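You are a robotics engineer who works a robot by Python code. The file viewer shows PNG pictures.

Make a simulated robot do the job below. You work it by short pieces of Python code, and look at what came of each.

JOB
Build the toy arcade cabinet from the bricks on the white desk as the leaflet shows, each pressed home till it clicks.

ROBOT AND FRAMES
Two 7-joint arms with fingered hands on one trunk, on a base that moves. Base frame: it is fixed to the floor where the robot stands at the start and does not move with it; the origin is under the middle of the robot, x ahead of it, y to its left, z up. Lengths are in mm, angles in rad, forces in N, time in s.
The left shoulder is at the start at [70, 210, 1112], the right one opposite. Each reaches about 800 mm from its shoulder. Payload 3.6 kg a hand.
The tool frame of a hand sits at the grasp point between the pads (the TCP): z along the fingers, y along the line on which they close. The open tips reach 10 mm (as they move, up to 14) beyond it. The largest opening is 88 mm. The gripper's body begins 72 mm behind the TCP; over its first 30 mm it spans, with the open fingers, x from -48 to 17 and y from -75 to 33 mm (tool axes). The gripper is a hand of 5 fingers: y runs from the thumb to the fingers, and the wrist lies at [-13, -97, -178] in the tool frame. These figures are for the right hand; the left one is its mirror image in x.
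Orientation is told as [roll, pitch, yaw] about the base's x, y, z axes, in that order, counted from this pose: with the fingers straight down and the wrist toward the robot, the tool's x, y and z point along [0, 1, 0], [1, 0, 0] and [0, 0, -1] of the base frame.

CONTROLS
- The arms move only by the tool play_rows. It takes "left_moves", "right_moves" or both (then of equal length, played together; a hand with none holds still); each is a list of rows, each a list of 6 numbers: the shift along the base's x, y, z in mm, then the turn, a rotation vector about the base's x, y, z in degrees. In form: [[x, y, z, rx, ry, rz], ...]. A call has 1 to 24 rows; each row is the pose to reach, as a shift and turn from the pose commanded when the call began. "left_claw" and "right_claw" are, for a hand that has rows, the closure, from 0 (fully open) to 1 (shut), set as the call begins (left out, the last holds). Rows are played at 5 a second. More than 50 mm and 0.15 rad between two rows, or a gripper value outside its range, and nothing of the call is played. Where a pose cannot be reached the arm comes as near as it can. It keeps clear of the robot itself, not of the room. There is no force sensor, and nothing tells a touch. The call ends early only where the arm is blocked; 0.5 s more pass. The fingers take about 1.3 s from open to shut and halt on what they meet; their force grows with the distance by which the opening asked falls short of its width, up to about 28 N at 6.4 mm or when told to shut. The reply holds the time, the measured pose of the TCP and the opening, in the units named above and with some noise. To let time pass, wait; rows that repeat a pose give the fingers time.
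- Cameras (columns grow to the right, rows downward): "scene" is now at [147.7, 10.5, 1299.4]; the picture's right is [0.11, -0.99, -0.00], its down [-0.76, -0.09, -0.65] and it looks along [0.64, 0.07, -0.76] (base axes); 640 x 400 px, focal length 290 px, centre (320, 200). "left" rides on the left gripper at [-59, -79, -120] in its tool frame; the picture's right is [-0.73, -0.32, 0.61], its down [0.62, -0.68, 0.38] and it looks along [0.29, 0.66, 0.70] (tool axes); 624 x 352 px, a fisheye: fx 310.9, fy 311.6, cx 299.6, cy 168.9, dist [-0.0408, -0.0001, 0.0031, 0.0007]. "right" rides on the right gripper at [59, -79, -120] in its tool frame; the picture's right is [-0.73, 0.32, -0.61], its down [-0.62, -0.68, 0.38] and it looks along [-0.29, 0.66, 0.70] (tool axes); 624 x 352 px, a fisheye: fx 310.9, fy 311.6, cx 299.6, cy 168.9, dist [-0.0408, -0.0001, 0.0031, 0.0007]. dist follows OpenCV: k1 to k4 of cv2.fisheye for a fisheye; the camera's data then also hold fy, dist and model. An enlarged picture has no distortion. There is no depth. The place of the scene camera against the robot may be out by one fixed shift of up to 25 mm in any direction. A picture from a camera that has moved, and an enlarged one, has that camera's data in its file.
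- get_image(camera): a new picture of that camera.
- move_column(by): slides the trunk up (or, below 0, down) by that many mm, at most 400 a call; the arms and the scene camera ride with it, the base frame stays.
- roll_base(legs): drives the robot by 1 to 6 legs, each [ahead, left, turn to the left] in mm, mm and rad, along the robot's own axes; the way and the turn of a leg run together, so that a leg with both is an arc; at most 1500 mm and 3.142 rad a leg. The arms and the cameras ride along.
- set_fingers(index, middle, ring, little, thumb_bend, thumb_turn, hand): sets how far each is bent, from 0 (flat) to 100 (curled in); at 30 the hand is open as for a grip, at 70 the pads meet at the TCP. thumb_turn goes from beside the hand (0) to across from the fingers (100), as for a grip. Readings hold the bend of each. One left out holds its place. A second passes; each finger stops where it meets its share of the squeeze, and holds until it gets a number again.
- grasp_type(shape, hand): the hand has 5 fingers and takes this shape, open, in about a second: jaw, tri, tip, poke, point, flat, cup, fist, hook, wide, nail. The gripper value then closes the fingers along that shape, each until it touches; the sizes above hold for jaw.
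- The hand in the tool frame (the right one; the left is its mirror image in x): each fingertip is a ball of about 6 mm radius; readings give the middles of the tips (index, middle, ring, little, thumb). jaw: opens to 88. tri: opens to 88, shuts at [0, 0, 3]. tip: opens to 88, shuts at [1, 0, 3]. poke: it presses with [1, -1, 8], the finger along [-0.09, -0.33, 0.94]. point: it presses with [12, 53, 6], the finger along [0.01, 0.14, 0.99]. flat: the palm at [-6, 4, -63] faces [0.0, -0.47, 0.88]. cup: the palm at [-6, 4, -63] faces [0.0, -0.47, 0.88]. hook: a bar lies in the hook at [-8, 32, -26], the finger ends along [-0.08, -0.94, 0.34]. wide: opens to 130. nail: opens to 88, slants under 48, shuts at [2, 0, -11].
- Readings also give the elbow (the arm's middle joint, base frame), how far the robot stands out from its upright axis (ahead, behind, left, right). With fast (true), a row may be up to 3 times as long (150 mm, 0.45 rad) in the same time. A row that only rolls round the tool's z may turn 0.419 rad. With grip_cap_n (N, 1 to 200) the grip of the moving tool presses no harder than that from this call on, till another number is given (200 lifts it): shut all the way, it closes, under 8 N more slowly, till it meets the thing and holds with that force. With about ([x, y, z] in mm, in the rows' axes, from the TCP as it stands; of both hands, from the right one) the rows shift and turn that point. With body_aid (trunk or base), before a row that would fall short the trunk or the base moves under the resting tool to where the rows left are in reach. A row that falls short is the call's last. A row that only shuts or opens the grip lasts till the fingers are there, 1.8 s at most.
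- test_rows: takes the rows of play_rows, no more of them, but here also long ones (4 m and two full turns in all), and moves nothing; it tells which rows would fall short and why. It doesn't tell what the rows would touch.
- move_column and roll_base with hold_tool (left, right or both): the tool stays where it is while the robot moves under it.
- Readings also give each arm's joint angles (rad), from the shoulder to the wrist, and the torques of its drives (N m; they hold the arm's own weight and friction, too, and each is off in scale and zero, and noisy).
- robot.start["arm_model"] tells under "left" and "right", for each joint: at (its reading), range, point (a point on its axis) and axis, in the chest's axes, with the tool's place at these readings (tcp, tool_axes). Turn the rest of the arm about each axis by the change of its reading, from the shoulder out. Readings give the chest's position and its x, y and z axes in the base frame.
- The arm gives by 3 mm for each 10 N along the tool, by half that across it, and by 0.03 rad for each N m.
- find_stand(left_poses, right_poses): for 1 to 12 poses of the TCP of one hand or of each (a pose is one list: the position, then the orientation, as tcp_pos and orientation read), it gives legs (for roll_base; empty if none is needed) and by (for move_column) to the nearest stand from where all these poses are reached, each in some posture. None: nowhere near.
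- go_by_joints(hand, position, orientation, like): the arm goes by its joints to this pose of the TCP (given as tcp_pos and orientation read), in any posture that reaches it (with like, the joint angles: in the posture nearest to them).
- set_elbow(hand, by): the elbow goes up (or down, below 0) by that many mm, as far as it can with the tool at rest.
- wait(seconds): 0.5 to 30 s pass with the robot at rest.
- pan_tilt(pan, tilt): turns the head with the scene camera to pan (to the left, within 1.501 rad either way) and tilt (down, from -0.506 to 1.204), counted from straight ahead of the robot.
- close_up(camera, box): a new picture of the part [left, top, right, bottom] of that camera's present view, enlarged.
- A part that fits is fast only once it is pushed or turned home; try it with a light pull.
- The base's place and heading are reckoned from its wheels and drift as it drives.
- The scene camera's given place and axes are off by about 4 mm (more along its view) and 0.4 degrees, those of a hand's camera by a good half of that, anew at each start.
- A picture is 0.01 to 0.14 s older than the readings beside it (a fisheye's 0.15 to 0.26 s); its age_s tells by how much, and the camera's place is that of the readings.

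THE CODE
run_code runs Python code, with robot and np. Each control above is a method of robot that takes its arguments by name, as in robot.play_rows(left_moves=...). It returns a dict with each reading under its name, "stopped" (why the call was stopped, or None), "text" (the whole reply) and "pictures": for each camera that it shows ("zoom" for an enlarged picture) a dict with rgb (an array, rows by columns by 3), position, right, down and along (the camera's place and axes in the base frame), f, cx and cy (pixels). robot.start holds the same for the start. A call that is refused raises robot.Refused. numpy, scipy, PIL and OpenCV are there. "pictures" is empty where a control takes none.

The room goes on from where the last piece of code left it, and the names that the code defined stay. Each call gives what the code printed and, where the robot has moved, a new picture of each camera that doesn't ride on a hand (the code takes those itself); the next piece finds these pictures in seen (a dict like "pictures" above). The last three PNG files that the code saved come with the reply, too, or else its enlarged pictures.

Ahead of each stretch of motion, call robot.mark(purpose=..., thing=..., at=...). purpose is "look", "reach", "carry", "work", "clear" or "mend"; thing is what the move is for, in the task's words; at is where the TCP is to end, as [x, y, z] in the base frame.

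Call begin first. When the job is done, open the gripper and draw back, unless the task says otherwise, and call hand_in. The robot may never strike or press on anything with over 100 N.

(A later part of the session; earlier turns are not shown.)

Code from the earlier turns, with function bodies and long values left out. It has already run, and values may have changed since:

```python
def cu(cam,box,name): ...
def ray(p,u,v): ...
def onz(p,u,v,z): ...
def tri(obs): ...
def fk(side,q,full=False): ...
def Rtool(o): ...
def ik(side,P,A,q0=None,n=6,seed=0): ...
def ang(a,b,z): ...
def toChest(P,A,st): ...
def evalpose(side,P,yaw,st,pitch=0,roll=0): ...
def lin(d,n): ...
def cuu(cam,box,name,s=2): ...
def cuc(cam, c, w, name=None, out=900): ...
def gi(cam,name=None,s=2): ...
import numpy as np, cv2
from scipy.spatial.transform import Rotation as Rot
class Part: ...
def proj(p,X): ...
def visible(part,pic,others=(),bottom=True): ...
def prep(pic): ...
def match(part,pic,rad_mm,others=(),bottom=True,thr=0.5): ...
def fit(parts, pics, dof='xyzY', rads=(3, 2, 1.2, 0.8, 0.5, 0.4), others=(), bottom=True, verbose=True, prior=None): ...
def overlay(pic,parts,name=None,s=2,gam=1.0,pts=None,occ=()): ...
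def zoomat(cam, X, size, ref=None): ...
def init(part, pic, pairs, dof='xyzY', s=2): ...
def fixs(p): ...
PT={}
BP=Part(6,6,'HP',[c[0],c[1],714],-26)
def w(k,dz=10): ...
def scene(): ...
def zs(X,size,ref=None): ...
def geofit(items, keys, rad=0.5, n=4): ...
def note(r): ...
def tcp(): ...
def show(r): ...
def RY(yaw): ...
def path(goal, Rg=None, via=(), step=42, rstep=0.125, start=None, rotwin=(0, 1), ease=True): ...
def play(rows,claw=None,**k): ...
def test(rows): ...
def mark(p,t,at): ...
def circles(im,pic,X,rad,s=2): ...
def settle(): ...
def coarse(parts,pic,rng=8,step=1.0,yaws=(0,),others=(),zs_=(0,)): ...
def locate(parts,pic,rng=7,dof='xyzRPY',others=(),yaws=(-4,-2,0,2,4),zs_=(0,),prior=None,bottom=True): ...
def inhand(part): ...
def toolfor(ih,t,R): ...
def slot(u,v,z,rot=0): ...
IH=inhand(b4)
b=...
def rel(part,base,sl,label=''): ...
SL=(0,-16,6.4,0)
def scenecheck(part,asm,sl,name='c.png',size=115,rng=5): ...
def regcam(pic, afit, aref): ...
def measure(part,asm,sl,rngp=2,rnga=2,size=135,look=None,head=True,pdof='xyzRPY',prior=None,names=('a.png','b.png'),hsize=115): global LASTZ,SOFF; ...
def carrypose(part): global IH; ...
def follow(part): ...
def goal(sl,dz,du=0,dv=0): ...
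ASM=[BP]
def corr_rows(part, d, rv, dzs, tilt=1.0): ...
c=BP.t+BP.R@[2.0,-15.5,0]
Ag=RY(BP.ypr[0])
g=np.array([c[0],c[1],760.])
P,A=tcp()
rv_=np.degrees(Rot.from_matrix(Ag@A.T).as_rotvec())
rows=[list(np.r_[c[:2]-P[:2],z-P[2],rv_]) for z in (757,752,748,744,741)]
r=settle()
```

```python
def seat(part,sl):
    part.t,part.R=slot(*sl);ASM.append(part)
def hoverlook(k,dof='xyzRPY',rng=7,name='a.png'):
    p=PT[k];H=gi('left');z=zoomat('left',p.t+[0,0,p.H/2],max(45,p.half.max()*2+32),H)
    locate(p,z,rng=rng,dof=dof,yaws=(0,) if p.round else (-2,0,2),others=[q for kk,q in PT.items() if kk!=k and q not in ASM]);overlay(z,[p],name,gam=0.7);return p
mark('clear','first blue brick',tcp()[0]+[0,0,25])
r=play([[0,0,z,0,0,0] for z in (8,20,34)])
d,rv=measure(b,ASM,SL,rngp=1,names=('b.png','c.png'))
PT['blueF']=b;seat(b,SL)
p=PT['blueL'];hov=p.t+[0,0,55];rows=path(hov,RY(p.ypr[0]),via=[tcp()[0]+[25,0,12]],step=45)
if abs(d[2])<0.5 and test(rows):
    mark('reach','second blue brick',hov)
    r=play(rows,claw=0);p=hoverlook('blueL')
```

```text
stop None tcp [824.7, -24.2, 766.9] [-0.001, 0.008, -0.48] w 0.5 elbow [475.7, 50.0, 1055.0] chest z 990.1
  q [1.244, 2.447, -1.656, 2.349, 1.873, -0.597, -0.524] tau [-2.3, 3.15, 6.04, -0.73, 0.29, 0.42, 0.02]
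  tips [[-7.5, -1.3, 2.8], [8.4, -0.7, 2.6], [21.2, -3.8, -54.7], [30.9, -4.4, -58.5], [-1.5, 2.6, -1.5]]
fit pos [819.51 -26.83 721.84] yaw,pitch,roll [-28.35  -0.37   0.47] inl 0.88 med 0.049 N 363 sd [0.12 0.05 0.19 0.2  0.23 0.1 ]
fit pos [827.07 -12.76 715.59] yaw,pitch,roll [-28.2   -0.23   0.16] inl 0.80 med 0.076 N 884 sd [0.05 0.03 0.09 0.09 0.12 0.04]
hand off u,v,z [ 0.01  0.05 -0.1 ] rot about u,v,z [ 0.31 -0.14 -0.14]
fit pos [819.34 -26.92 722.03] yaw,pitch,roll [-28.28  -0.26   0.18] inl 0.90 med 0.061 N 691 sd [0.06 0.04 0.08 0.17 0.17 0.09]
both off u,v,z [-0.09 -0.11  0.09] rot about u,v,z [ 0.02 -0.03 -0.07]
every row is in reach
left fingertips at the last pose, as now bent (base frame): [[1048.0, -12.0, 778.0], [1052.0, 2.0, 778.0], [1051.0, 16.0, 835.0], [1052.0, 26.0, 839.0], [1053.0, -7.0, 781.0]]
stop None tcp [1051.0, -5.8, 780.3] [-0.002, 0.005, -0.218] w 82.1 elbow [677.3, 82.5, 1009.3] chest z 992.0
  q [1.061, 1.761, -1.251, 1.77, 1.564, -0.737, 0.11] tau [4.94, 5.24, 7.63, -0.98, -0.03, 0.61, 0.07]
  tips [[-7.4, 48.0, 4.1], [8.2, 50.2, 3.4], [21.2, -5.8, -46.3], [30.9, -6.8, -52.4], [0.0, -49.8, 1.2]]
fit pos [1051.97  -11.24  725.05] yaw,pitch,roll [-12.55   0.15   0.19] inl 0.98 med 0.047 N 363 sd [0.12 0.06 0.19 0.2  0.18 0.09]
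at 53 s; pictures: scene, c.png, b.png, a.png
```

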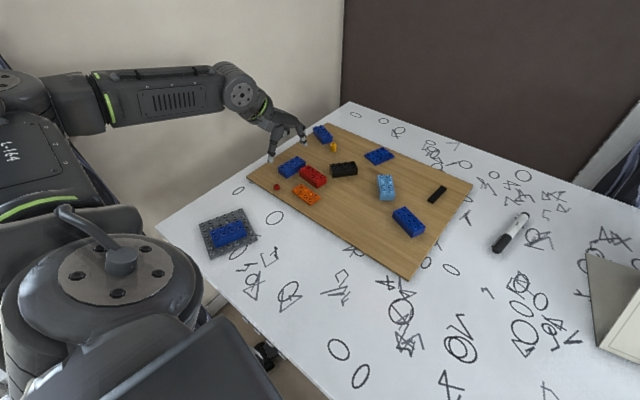

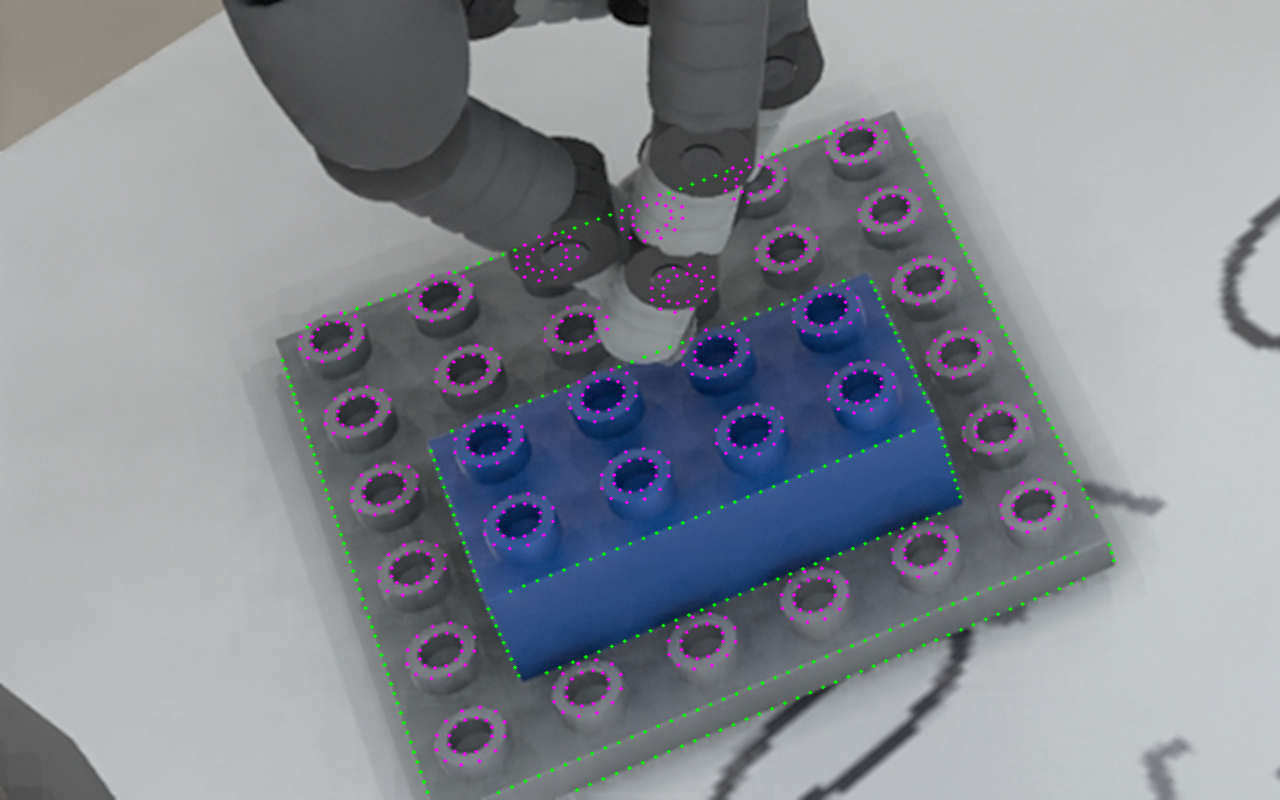

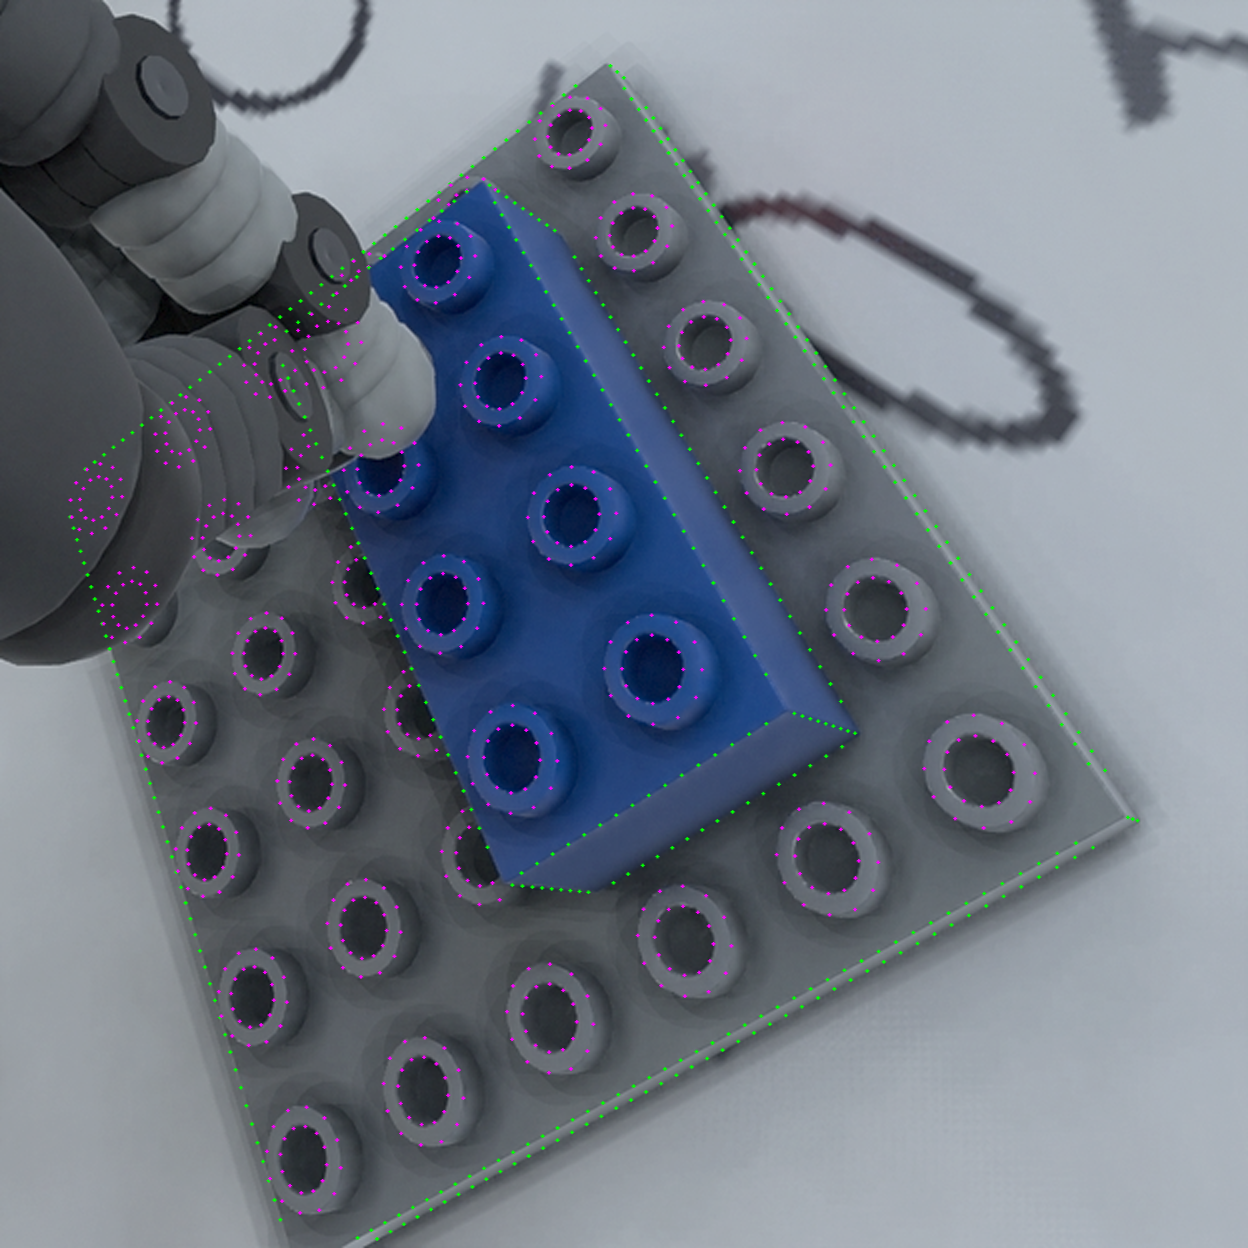

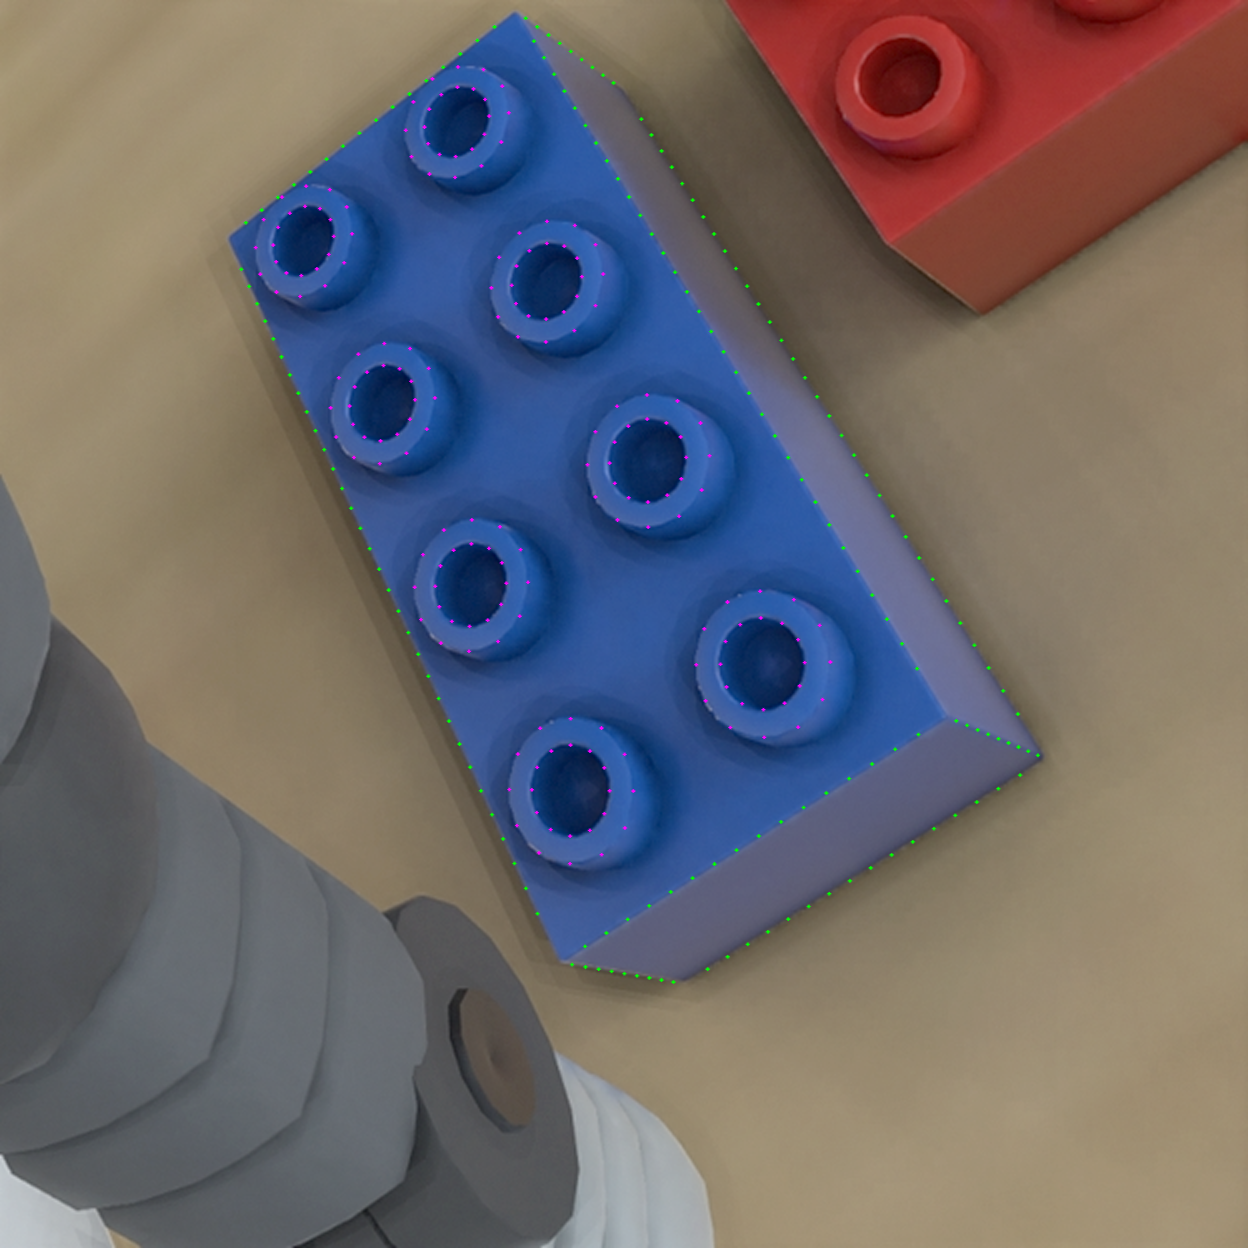

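```python
def pick(k,thing,yaw,h=11.0,cap=16,off=(0.8,-3.5),step=20,claw=1):
    p=PT[k];A=RY(yaw);g=p.t-A@np.array([off[0],off[1],0]);g[2]=p.t[2]+h
    mark('reach',thing,g)
    rows=path(g,A,via=[[g[0],g[1],max(g[2]+22,0.5*(g[2]+tcp()[0][2]))]],step=step,rotwin=(0,0.5))
    if not test(rows): return None
    r=play(rows)
    if r['stopped']: return None
    r=play([[0]*6],claw=claw,grip_cap_n=cap)
    z=zoomat('left',p.t+[0,0,p.H/2],max(45,p.half.max()*2+32));locate(p,z,rng=4,yaws=(0,) if p.round else (-3,0,3),dof='xyzRP' if p.round else 'xyzRPY');overlay(z,[p],'a.png',gam=0.7)
    carrypose(p);print('in tool',IH[0].round(1));return r
r=pick('blueL','second blue brick',p.ypr[0],h=10.5)
SL=(0,16,6.4,0)
g,Ag=goal(SL,27,dv=2);P0=tcp()[0];rows=path(g,Ag,via=[P0+[0,0,20],P0+[-50,0,38]],step=42,rotwin=(0.15,0.8));test(rows)
```

```text
every row is in reach
left fingertips at the last pose, as now bent (base frame): [[1100.0, -30.0, 732.0], [1105.0, -16.0, 731.0], [1053.0, 9.0, 782.0], [1055.0, 19.0, 787.0], [1006.0, -2.0, 734.0]]
stop None tcp [1055.4, -13.1, 734.5] [-0.002, -0.006, -0.218] w 82.1 elbow [690.5, 79.5, 1005.5] chest z 992.0
  q [0.998, 1.712, -1.321, 1.751, 1.482, -0.597, 0.173] tau [6.9, 7.24, 7.91, -0.71, 0.03, 0.49, 0.05]
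  tips [[-7.4, 48.0, 4.1], [8.2, 50.2, 3.4], [21.2, -5.8, -46.3], [30.9, -6.8, -52.4], [0.0, -49.8, 1.2]]
stop None tcp [1054.9, -12.8, 734.7] [-0.002, -0.006, -0.218] w 64.0 elbow [690.6, 81.8, 1003.8] chest z 992.0
  q [0.998, 1.714, -1.321, 1.751, 1.484, -0.595, 0.173] tau [5.54, 6.48, 8.1, -1.27, -0.09, 0.6, 0.05]
  tips [[-7.0, 41.9, 5.5], [7.8, 38.7, 2.6], [20.7, -6.2, -47.7], [29.4, -6.8, -52.2], [-1.8, -32.3, 2.6]]
fit pos [1053.52  -12.52  724.26] yaw,pitch,roll [-12.19   0.48   0.23] inl 0.73 med 0.039 N 357 sd [0.27 0.09 0.31 0.23 0.23 0.12]
in tool [-0.  -1.5 10.4]
every row is in reach
left fingertips at the last pose, as now bent (base frame): [[869.0, -23.0, 756.0], [875.0, -9.0, 758.0], [841.0, 24.0, 808.0], [844.0, 33.0, 813.0], [808.0, 17.0, 756.0]]
at 57 s; pictures: scene, a.png
```

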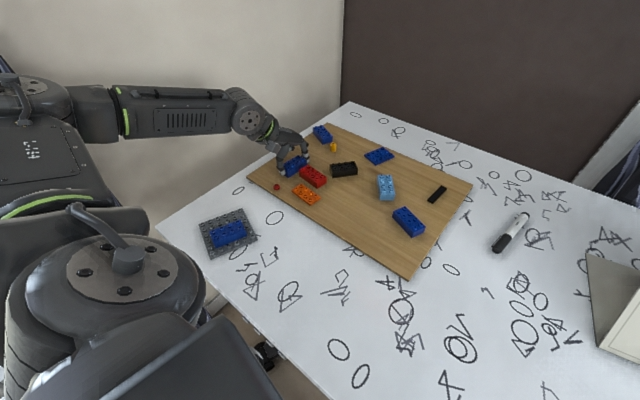

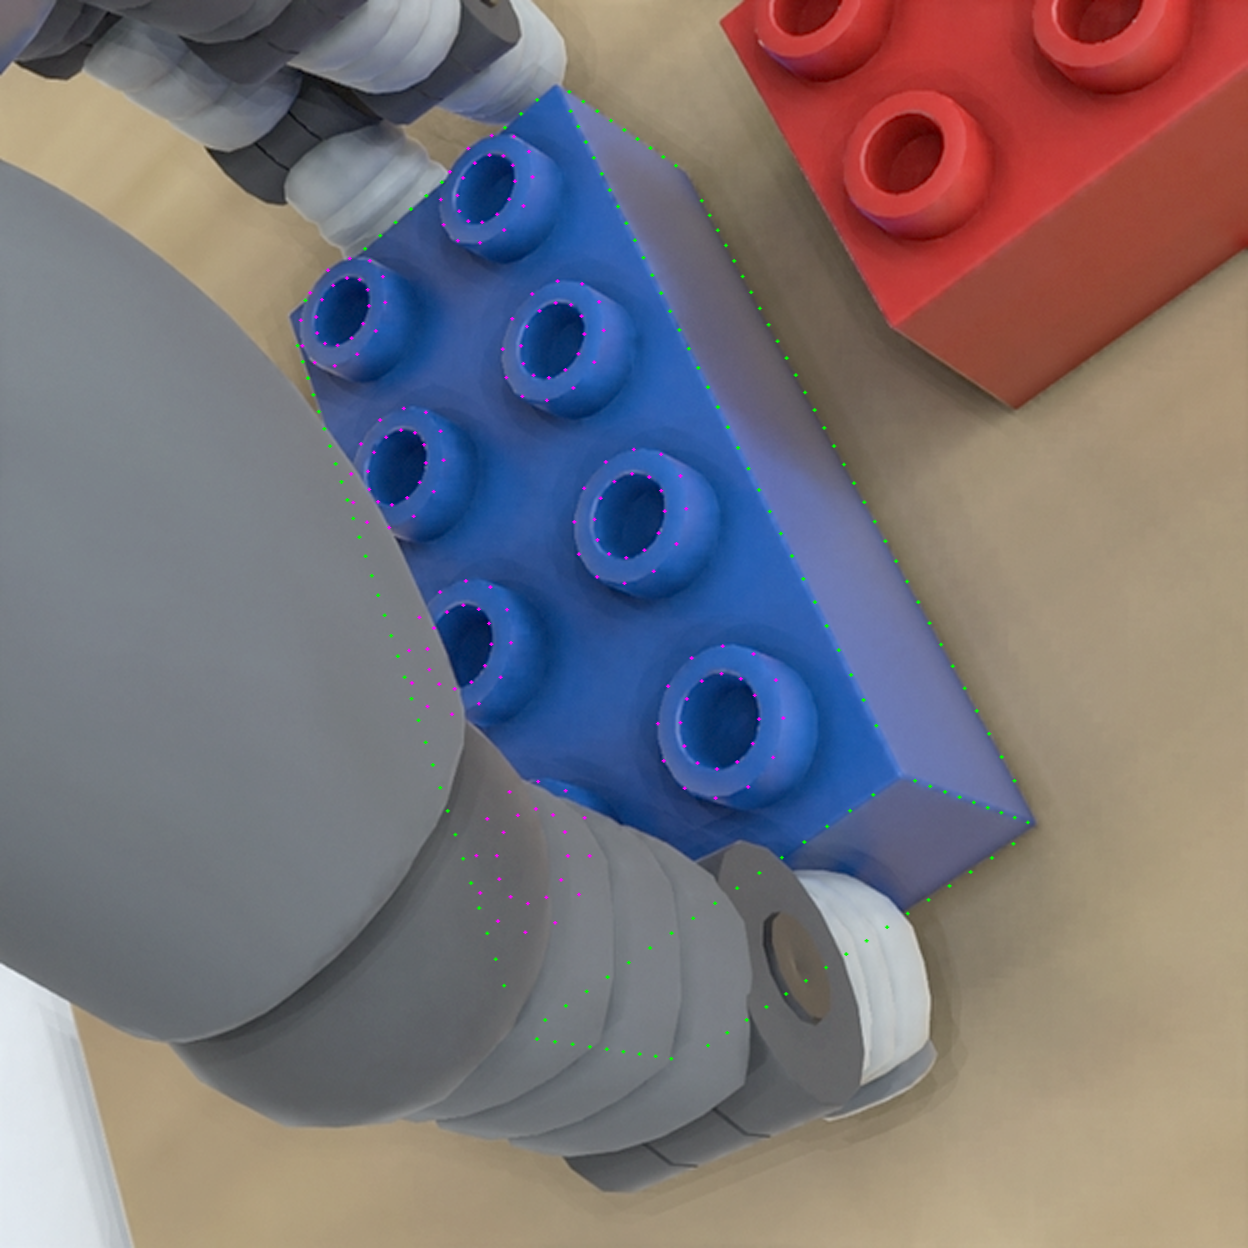

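```python
r=settle();show(r)
def inhandlook(p,name='a.png',rng=4):
    z=zoomat('left',p.t+[0,0,p.H/2],max(45,p.half.max()*2+32));locate(p,z,rng=rng,yaws=(0,) if p.round else (-3,0,3),dof='xyzRP' if p.round else 'xyzRPY');overlay(z,[p],name,gam=0.7)
    carrypose(p);print('in tool',IH[0].round(1))
inhandlook(p)
```

```text
stop None tcp [1054.9, -12.8, 734.8] [-0.002, -0.006, -0.218] w 62.3 elbow [690.6, 81.8, 1003.8] chest z 992.0
  q [0.998, 1.714, -1.321, 1.751, 1.484, -0.597, 0.173] tau [5.6, 6.76, 7.48, -1.0, -0.01, 0.56, 0.01]
  tips [[-7.0, 38.4, 5.1], [8.1, 37.7, 4.0], [21.7, -5.9, -50.8], [29.9, -6.8, -55.8], [-1.8, -32.3, 2.6]]
fit pos [1055.05  -13.04  724.17] yaw,pitch,roll [-11.21  -0.19  -0.04] inl 0.72 med 0.052 N 357 sd [0.24 0.08 0.27 0.23 0.22 0.11]
in tool [-0.2  0.1 10.6]
at 58 s; pictures: scene, a.png
```

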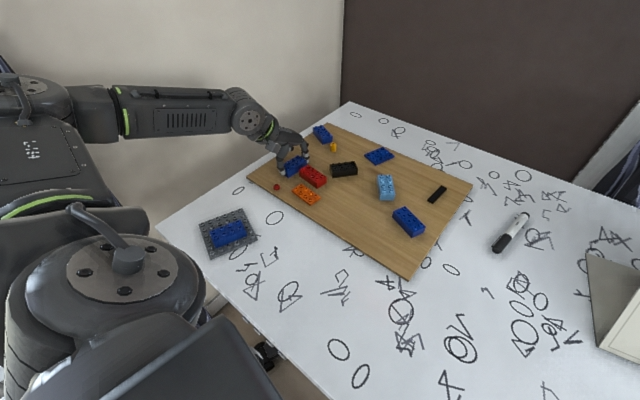

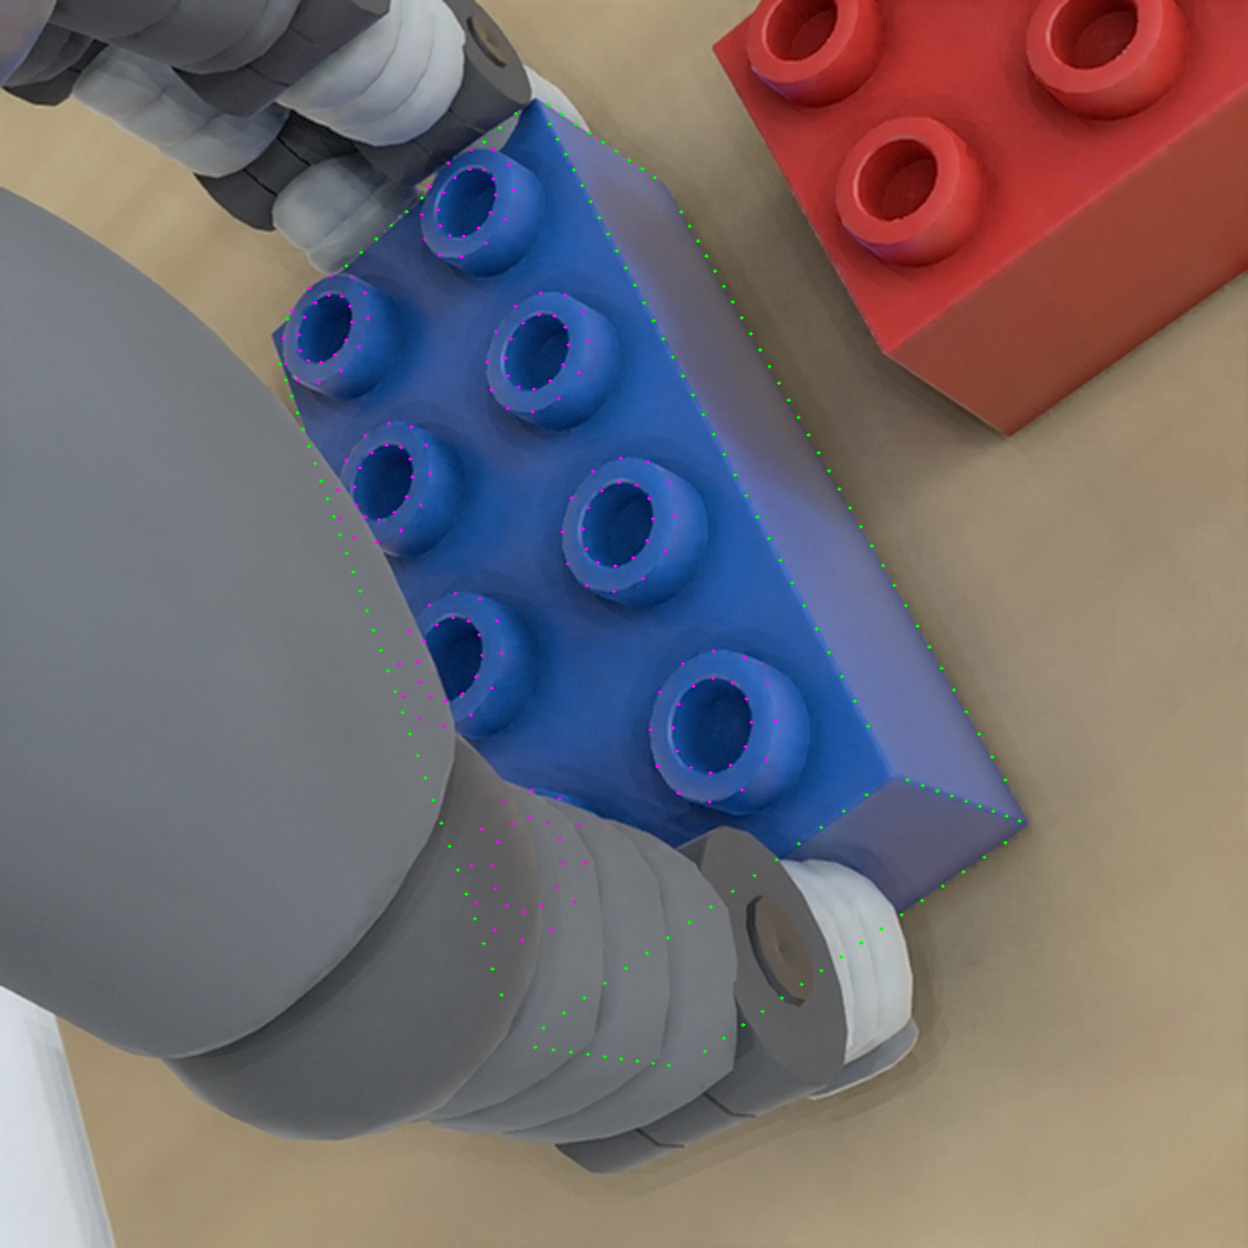

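```python
g,Ag=goal(SL,27,dv=2);P0=tcp()[0];rows=path(g,Ag,via=[P0+[0,0,20],P0+[-50,0,38]],step=42,rotwin=(0.15,0.8))
if test(rows):
    mark('carry','second blue brick',g);r=play(rows);follow(p)
    d,rv=measure(p,ASM,SL,rngp=3,rnga=4,look=BP.t+BP.R@[0,-8,28],size=145)
```

```text
every row is in reach
left fingertips at the last pose, as now bent (base frame): [[866.0, -22.0, 755.0], [872.0, -9.0, 757.0], [840.0, 25.0, 811.0], [844.0, 33.0, 816.0], [807.0, 18.0, 757.0]]
stop None tcp [834.5, 3.7, 759.3] [0.006, -0.006, -0.515] w 59.1 elbow [483.4, 57.1, 1046.0] chest z 989.1
  q [1.278, 2.409, -1.689, 2.22, 2.002, -0.63, -0.728] tau [-3.11, 2.79, 7.15, -0.99, 0.23, 0.51, 0.04]
  tips [[-7.5, 40.3, 4.7], [8.1, 37.7, 4.0], [20.5, -5.2, -53.0], [30.9, -4.5, -59.8], [-1.8, -32.3, 2.6]]
fit pos [834.65   2.8  749.14] yaw,pitch,roll [-28.58   0.1    0.75] inl 0.78 med 0.049 N 357 sd [0.23 0.05 0.24 0.23 0.2  0.12]
fit pos [827.32 -13.5  715.12] yaw,pitch,roll [-28.15  -0.13   0.22] inl 0.86 med 0.078 N 922 sd [0.05 0.03 0.08 0.08 0.09 0.04]
hand off u,v,z [-1.15  1.97 27.55] rot about u,v,z [ 0.53  0.23 -0.44]
fit pos [834.66   2.73 749.14] yaw,pitch,roll [-2.86e+01 -2.00e-02  5.10e-01] inl 0.83 med 0.054 N 683 sd [0.06 0.04 0.07 0.16 0.14 0.1 ]
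both off u,v,z [-1.1   1.91 27.55] rot about u,v,z [ 0.29  0.11 -0.45]
at 60 s; pictures: scene, b.png, a.png
```

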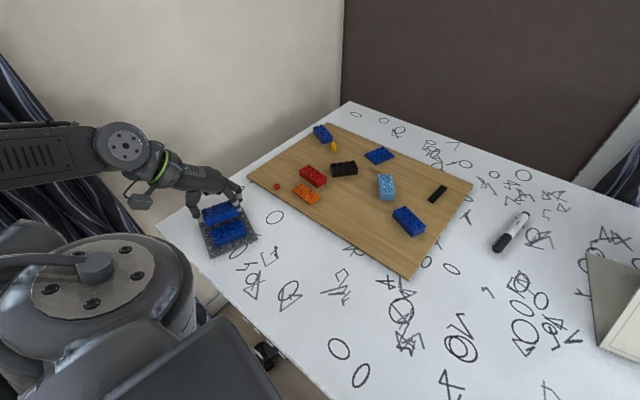

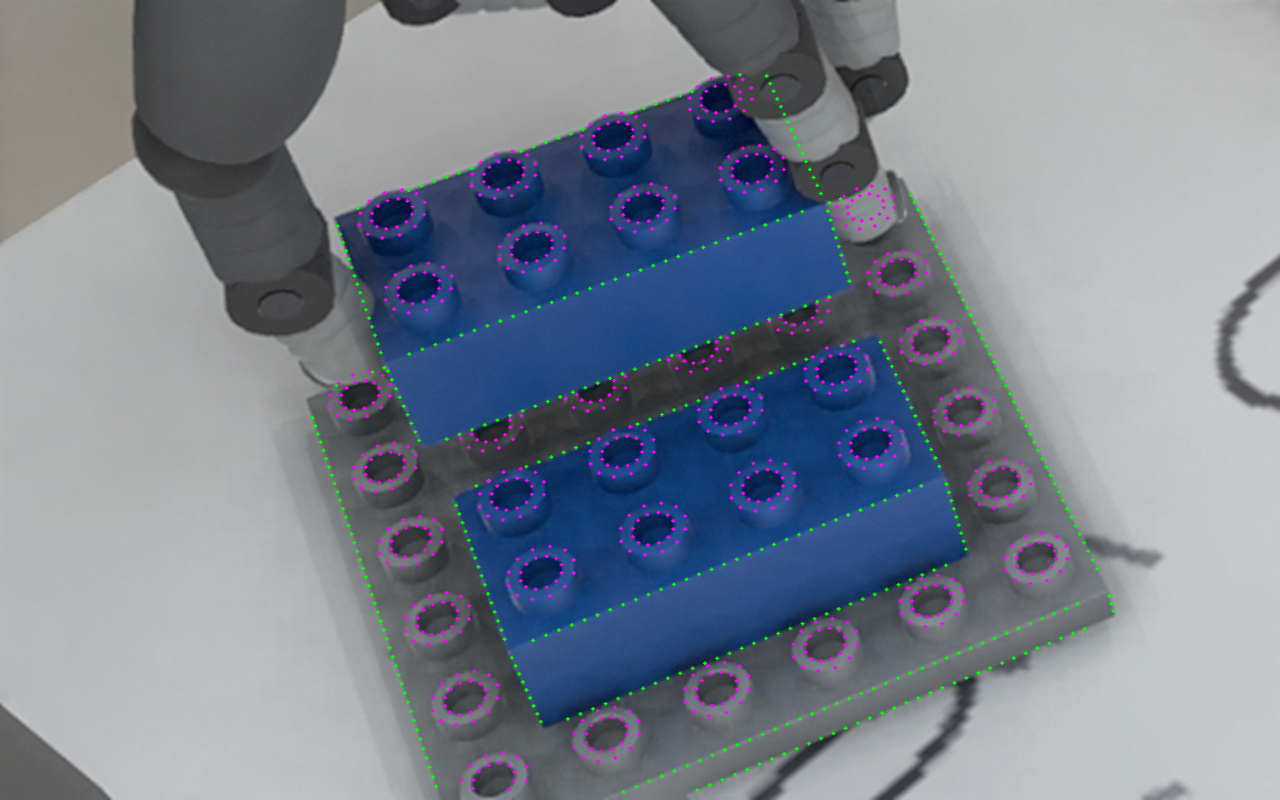

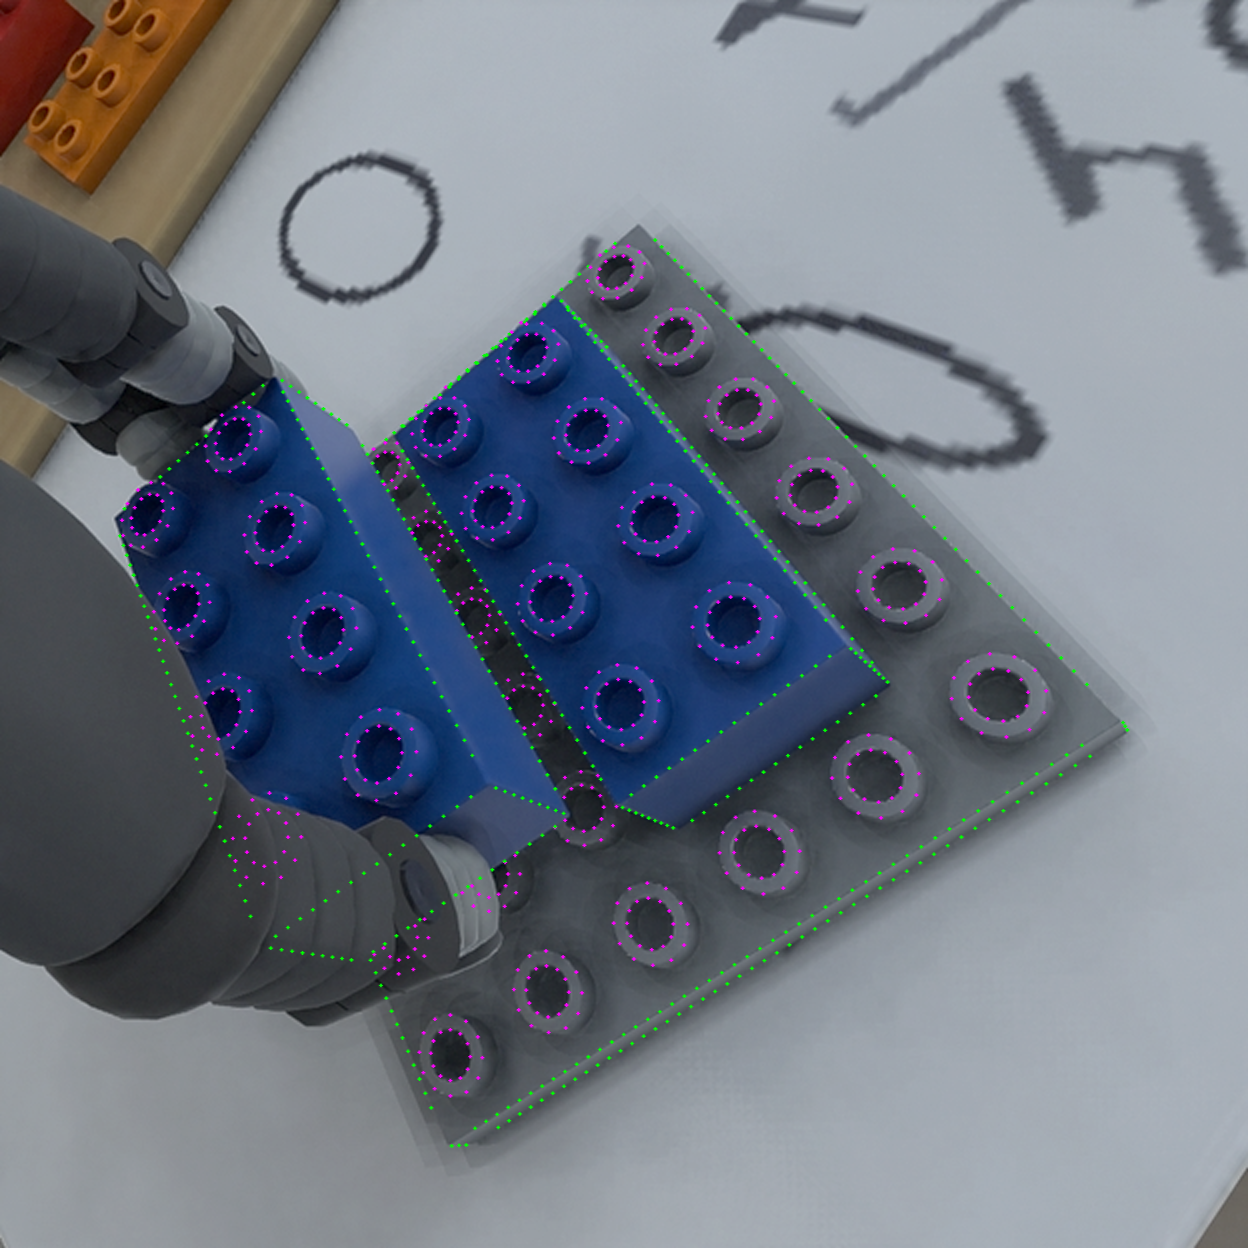

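```python
def rows_to(part,d,rv,wps,tilt=1.0):
    # wps: wanted (du,dv,dz) offsets of the part from its seat, one per row
    P,A=tcp();rw=-BP.R@(np.array(rv)*[tilt,tilt,1]);Rc=Rot.from_rotvec(np.radians(rw)).as_matrix()
    base=Rc@(P-part.t)+part.t-P;Rz=Rot.from_euler('z',BP.ypr[0],degrees=True).as_matrix()
    return [list(base+Rz@(np.array(w,float)-d))+list(rw) for w in wps]
carrypose(p);rows=rows_to(p,d,rv,[(0,1.7,22),(0,1.5,15),(0,0.7,9),(0,0.2,6.2)])
mark('carry','second blue brick',tcp()[0]+rows[-1][:3]);r=play(rows);r=settle();follow(p)
d,rv=measure(p,ASM,SL,look=BP.t+BP.R@[0,-8,20],size=145)
```

```text
stop None tcp [835.9, 1.5, 738.0] [0.001, -0.013, -0.508] w 59.3 elbow [490.7, 60.8, 1043.3] chest z 989.1
  q [1.285, 2.377, -1.766, 2.208, 1.972, -0.565, -0.735] tau [-2.65, 2.72, 6.52, -0.49, 0.24, 0.51, 0.07]
  tips [[-6.5, 39.5, 5.7], [8.1, 37.7, 4.0], [21.4, -3.8, -55.3], [30.9, -4.5, -59.8], [0.4, -32.3, 3.4]]
fit pos [836.01   2.53 727.98] yaw,pitch,roll [-29.38  -0.39   1.03] inl 0.77 med 0.058 N 323 sd [0.27 0.08 0.27 0.31 0.25 0.13]
fit pos [827.12 -12.68 715.56] yaw,pitch,roll [-28.16  -0.28   0.24] inl 0.87 med 0.066 N 798 sd [0.05 0.03 0.08 0.08 0.11 0.04]
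hand off u,v,z [0.71 1.66 5.94] rot about u,v,z [ 0.78 -0.12 -1.21]
fit pos [835.92   2.45 728.05] yaw,pitch,roll [-29.36  -0.48   0.81] inl 0.81 med 0.065 N 606 sd [0.08 0.06 0.08 0.22 0.16 0.11]
both off u,v,z [0.68 1.55 6.01] rot about u,v,z [ 0.56 -0.22 -1.19]
at 62 s; pictures: scene, b.png, a.png
```

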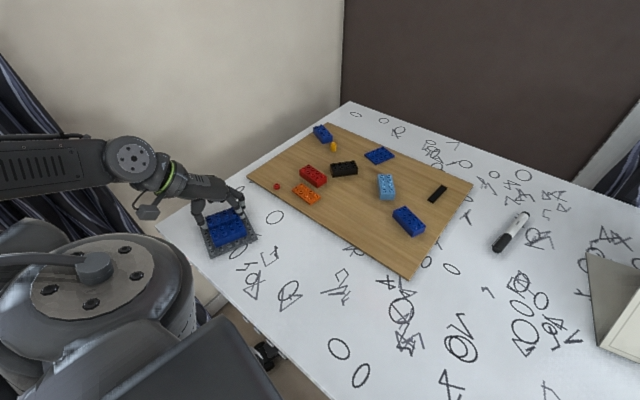

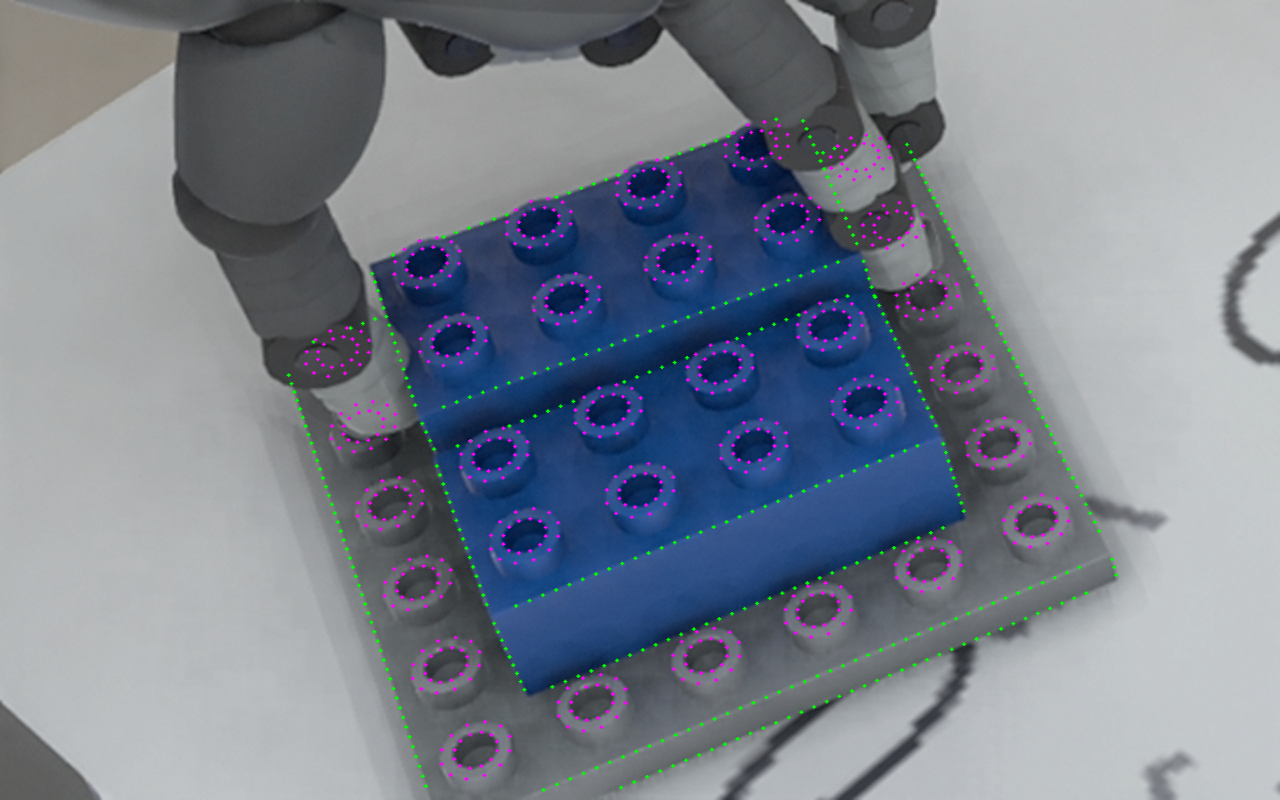

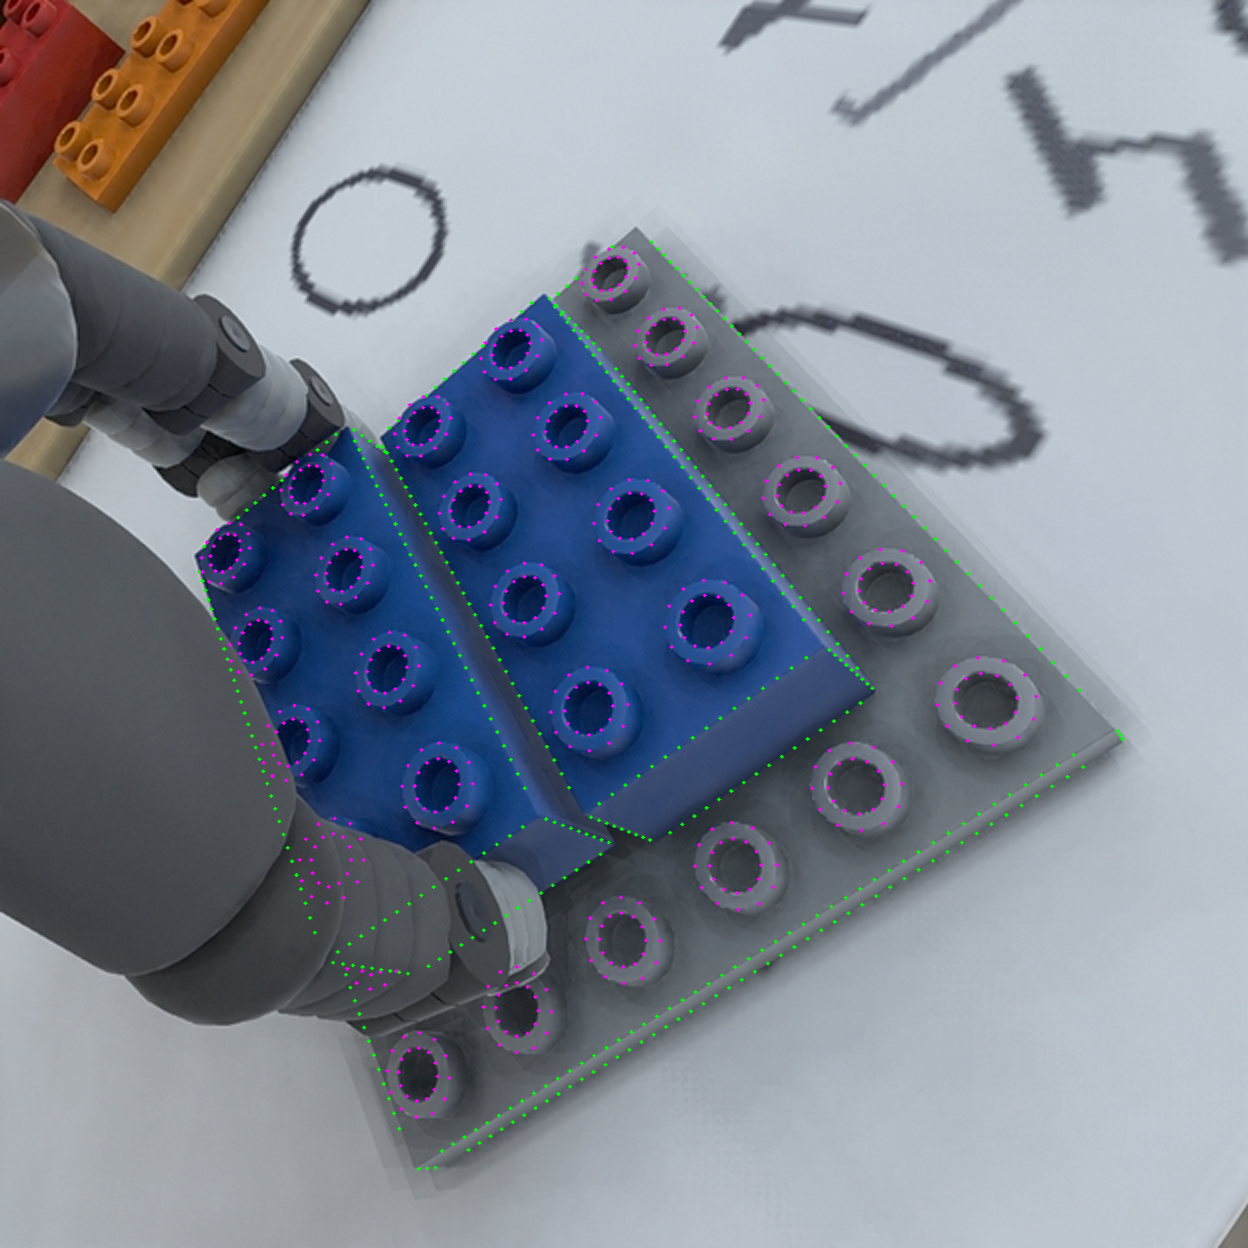

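```python
carrypose(p);rows=rows_to(p,d,rv,[(0,0.1,5.6),(0,0,4.2),(0,0,2.6),(0,0,1.2)])
mark('work','second blue brick',tcp()[0]+rows[-1][:3]);r=play(rows);r=settle();follow(p)
d,rv=measure(p,ASM,SL,look=BP.t+BP.R@[0,-8,20],size=145)
```

```text
stop None tcp [834.7, -0.0, 735.2] [-0.008, -0.006, -0.489] w 60.0 elbow [489.2, 58.4, 1044.8] chest z 989.2
  q [1.271, 2.374, -1.775, 2.213, 1.96, -0.545, -0.705] tau [-2.9, 2.14, 4.86, -0.86, 0.01, 0.18, 0.0]
  tips [[-7.6, 39.8, 4.4], [8.1, 37.7, 4.0], [21.4, -3.8, -55.3], [31.2, -5.0, -60.7], [0.5, -32.2, 1.9]]
fit pos [ 8.3291e+02 -3.3000e-01  7.2741e+02] yaw,pitch,roll [-27.12   1.36   0.83] inl 0.72 med 0.084 N 318 sd [0.3  0.09 0.31 0.33 0.26 0.13]
fit pos [828.   -14.38 715.49] yaw,pitch,roll [-27.44  -0.17   0.21] inl 0.83 med 0.071 N 807 sd [0.05 0.03 0.08 0.08 0.1  0.04]
hand off u,v,z [-2.08 -1.23  5.48] rot about u,v,z [0.61 1.53 0.3 ]
fit pos [ 8.3345e+02 -3.1000e-01  7.2686e+02] yaw,pitch,roll [-27.27   1.1    0.85] inl 0.54 med 0.143 N 608 sd [0.14 0.07 0.14 0.28 0.18 0.11]
both off u,v,z [-1.61 -0.96  4.92] rot about u,v,z [0.64 1.27 0.16]
at 64 s; pictures: scene, b.png, a.png
```

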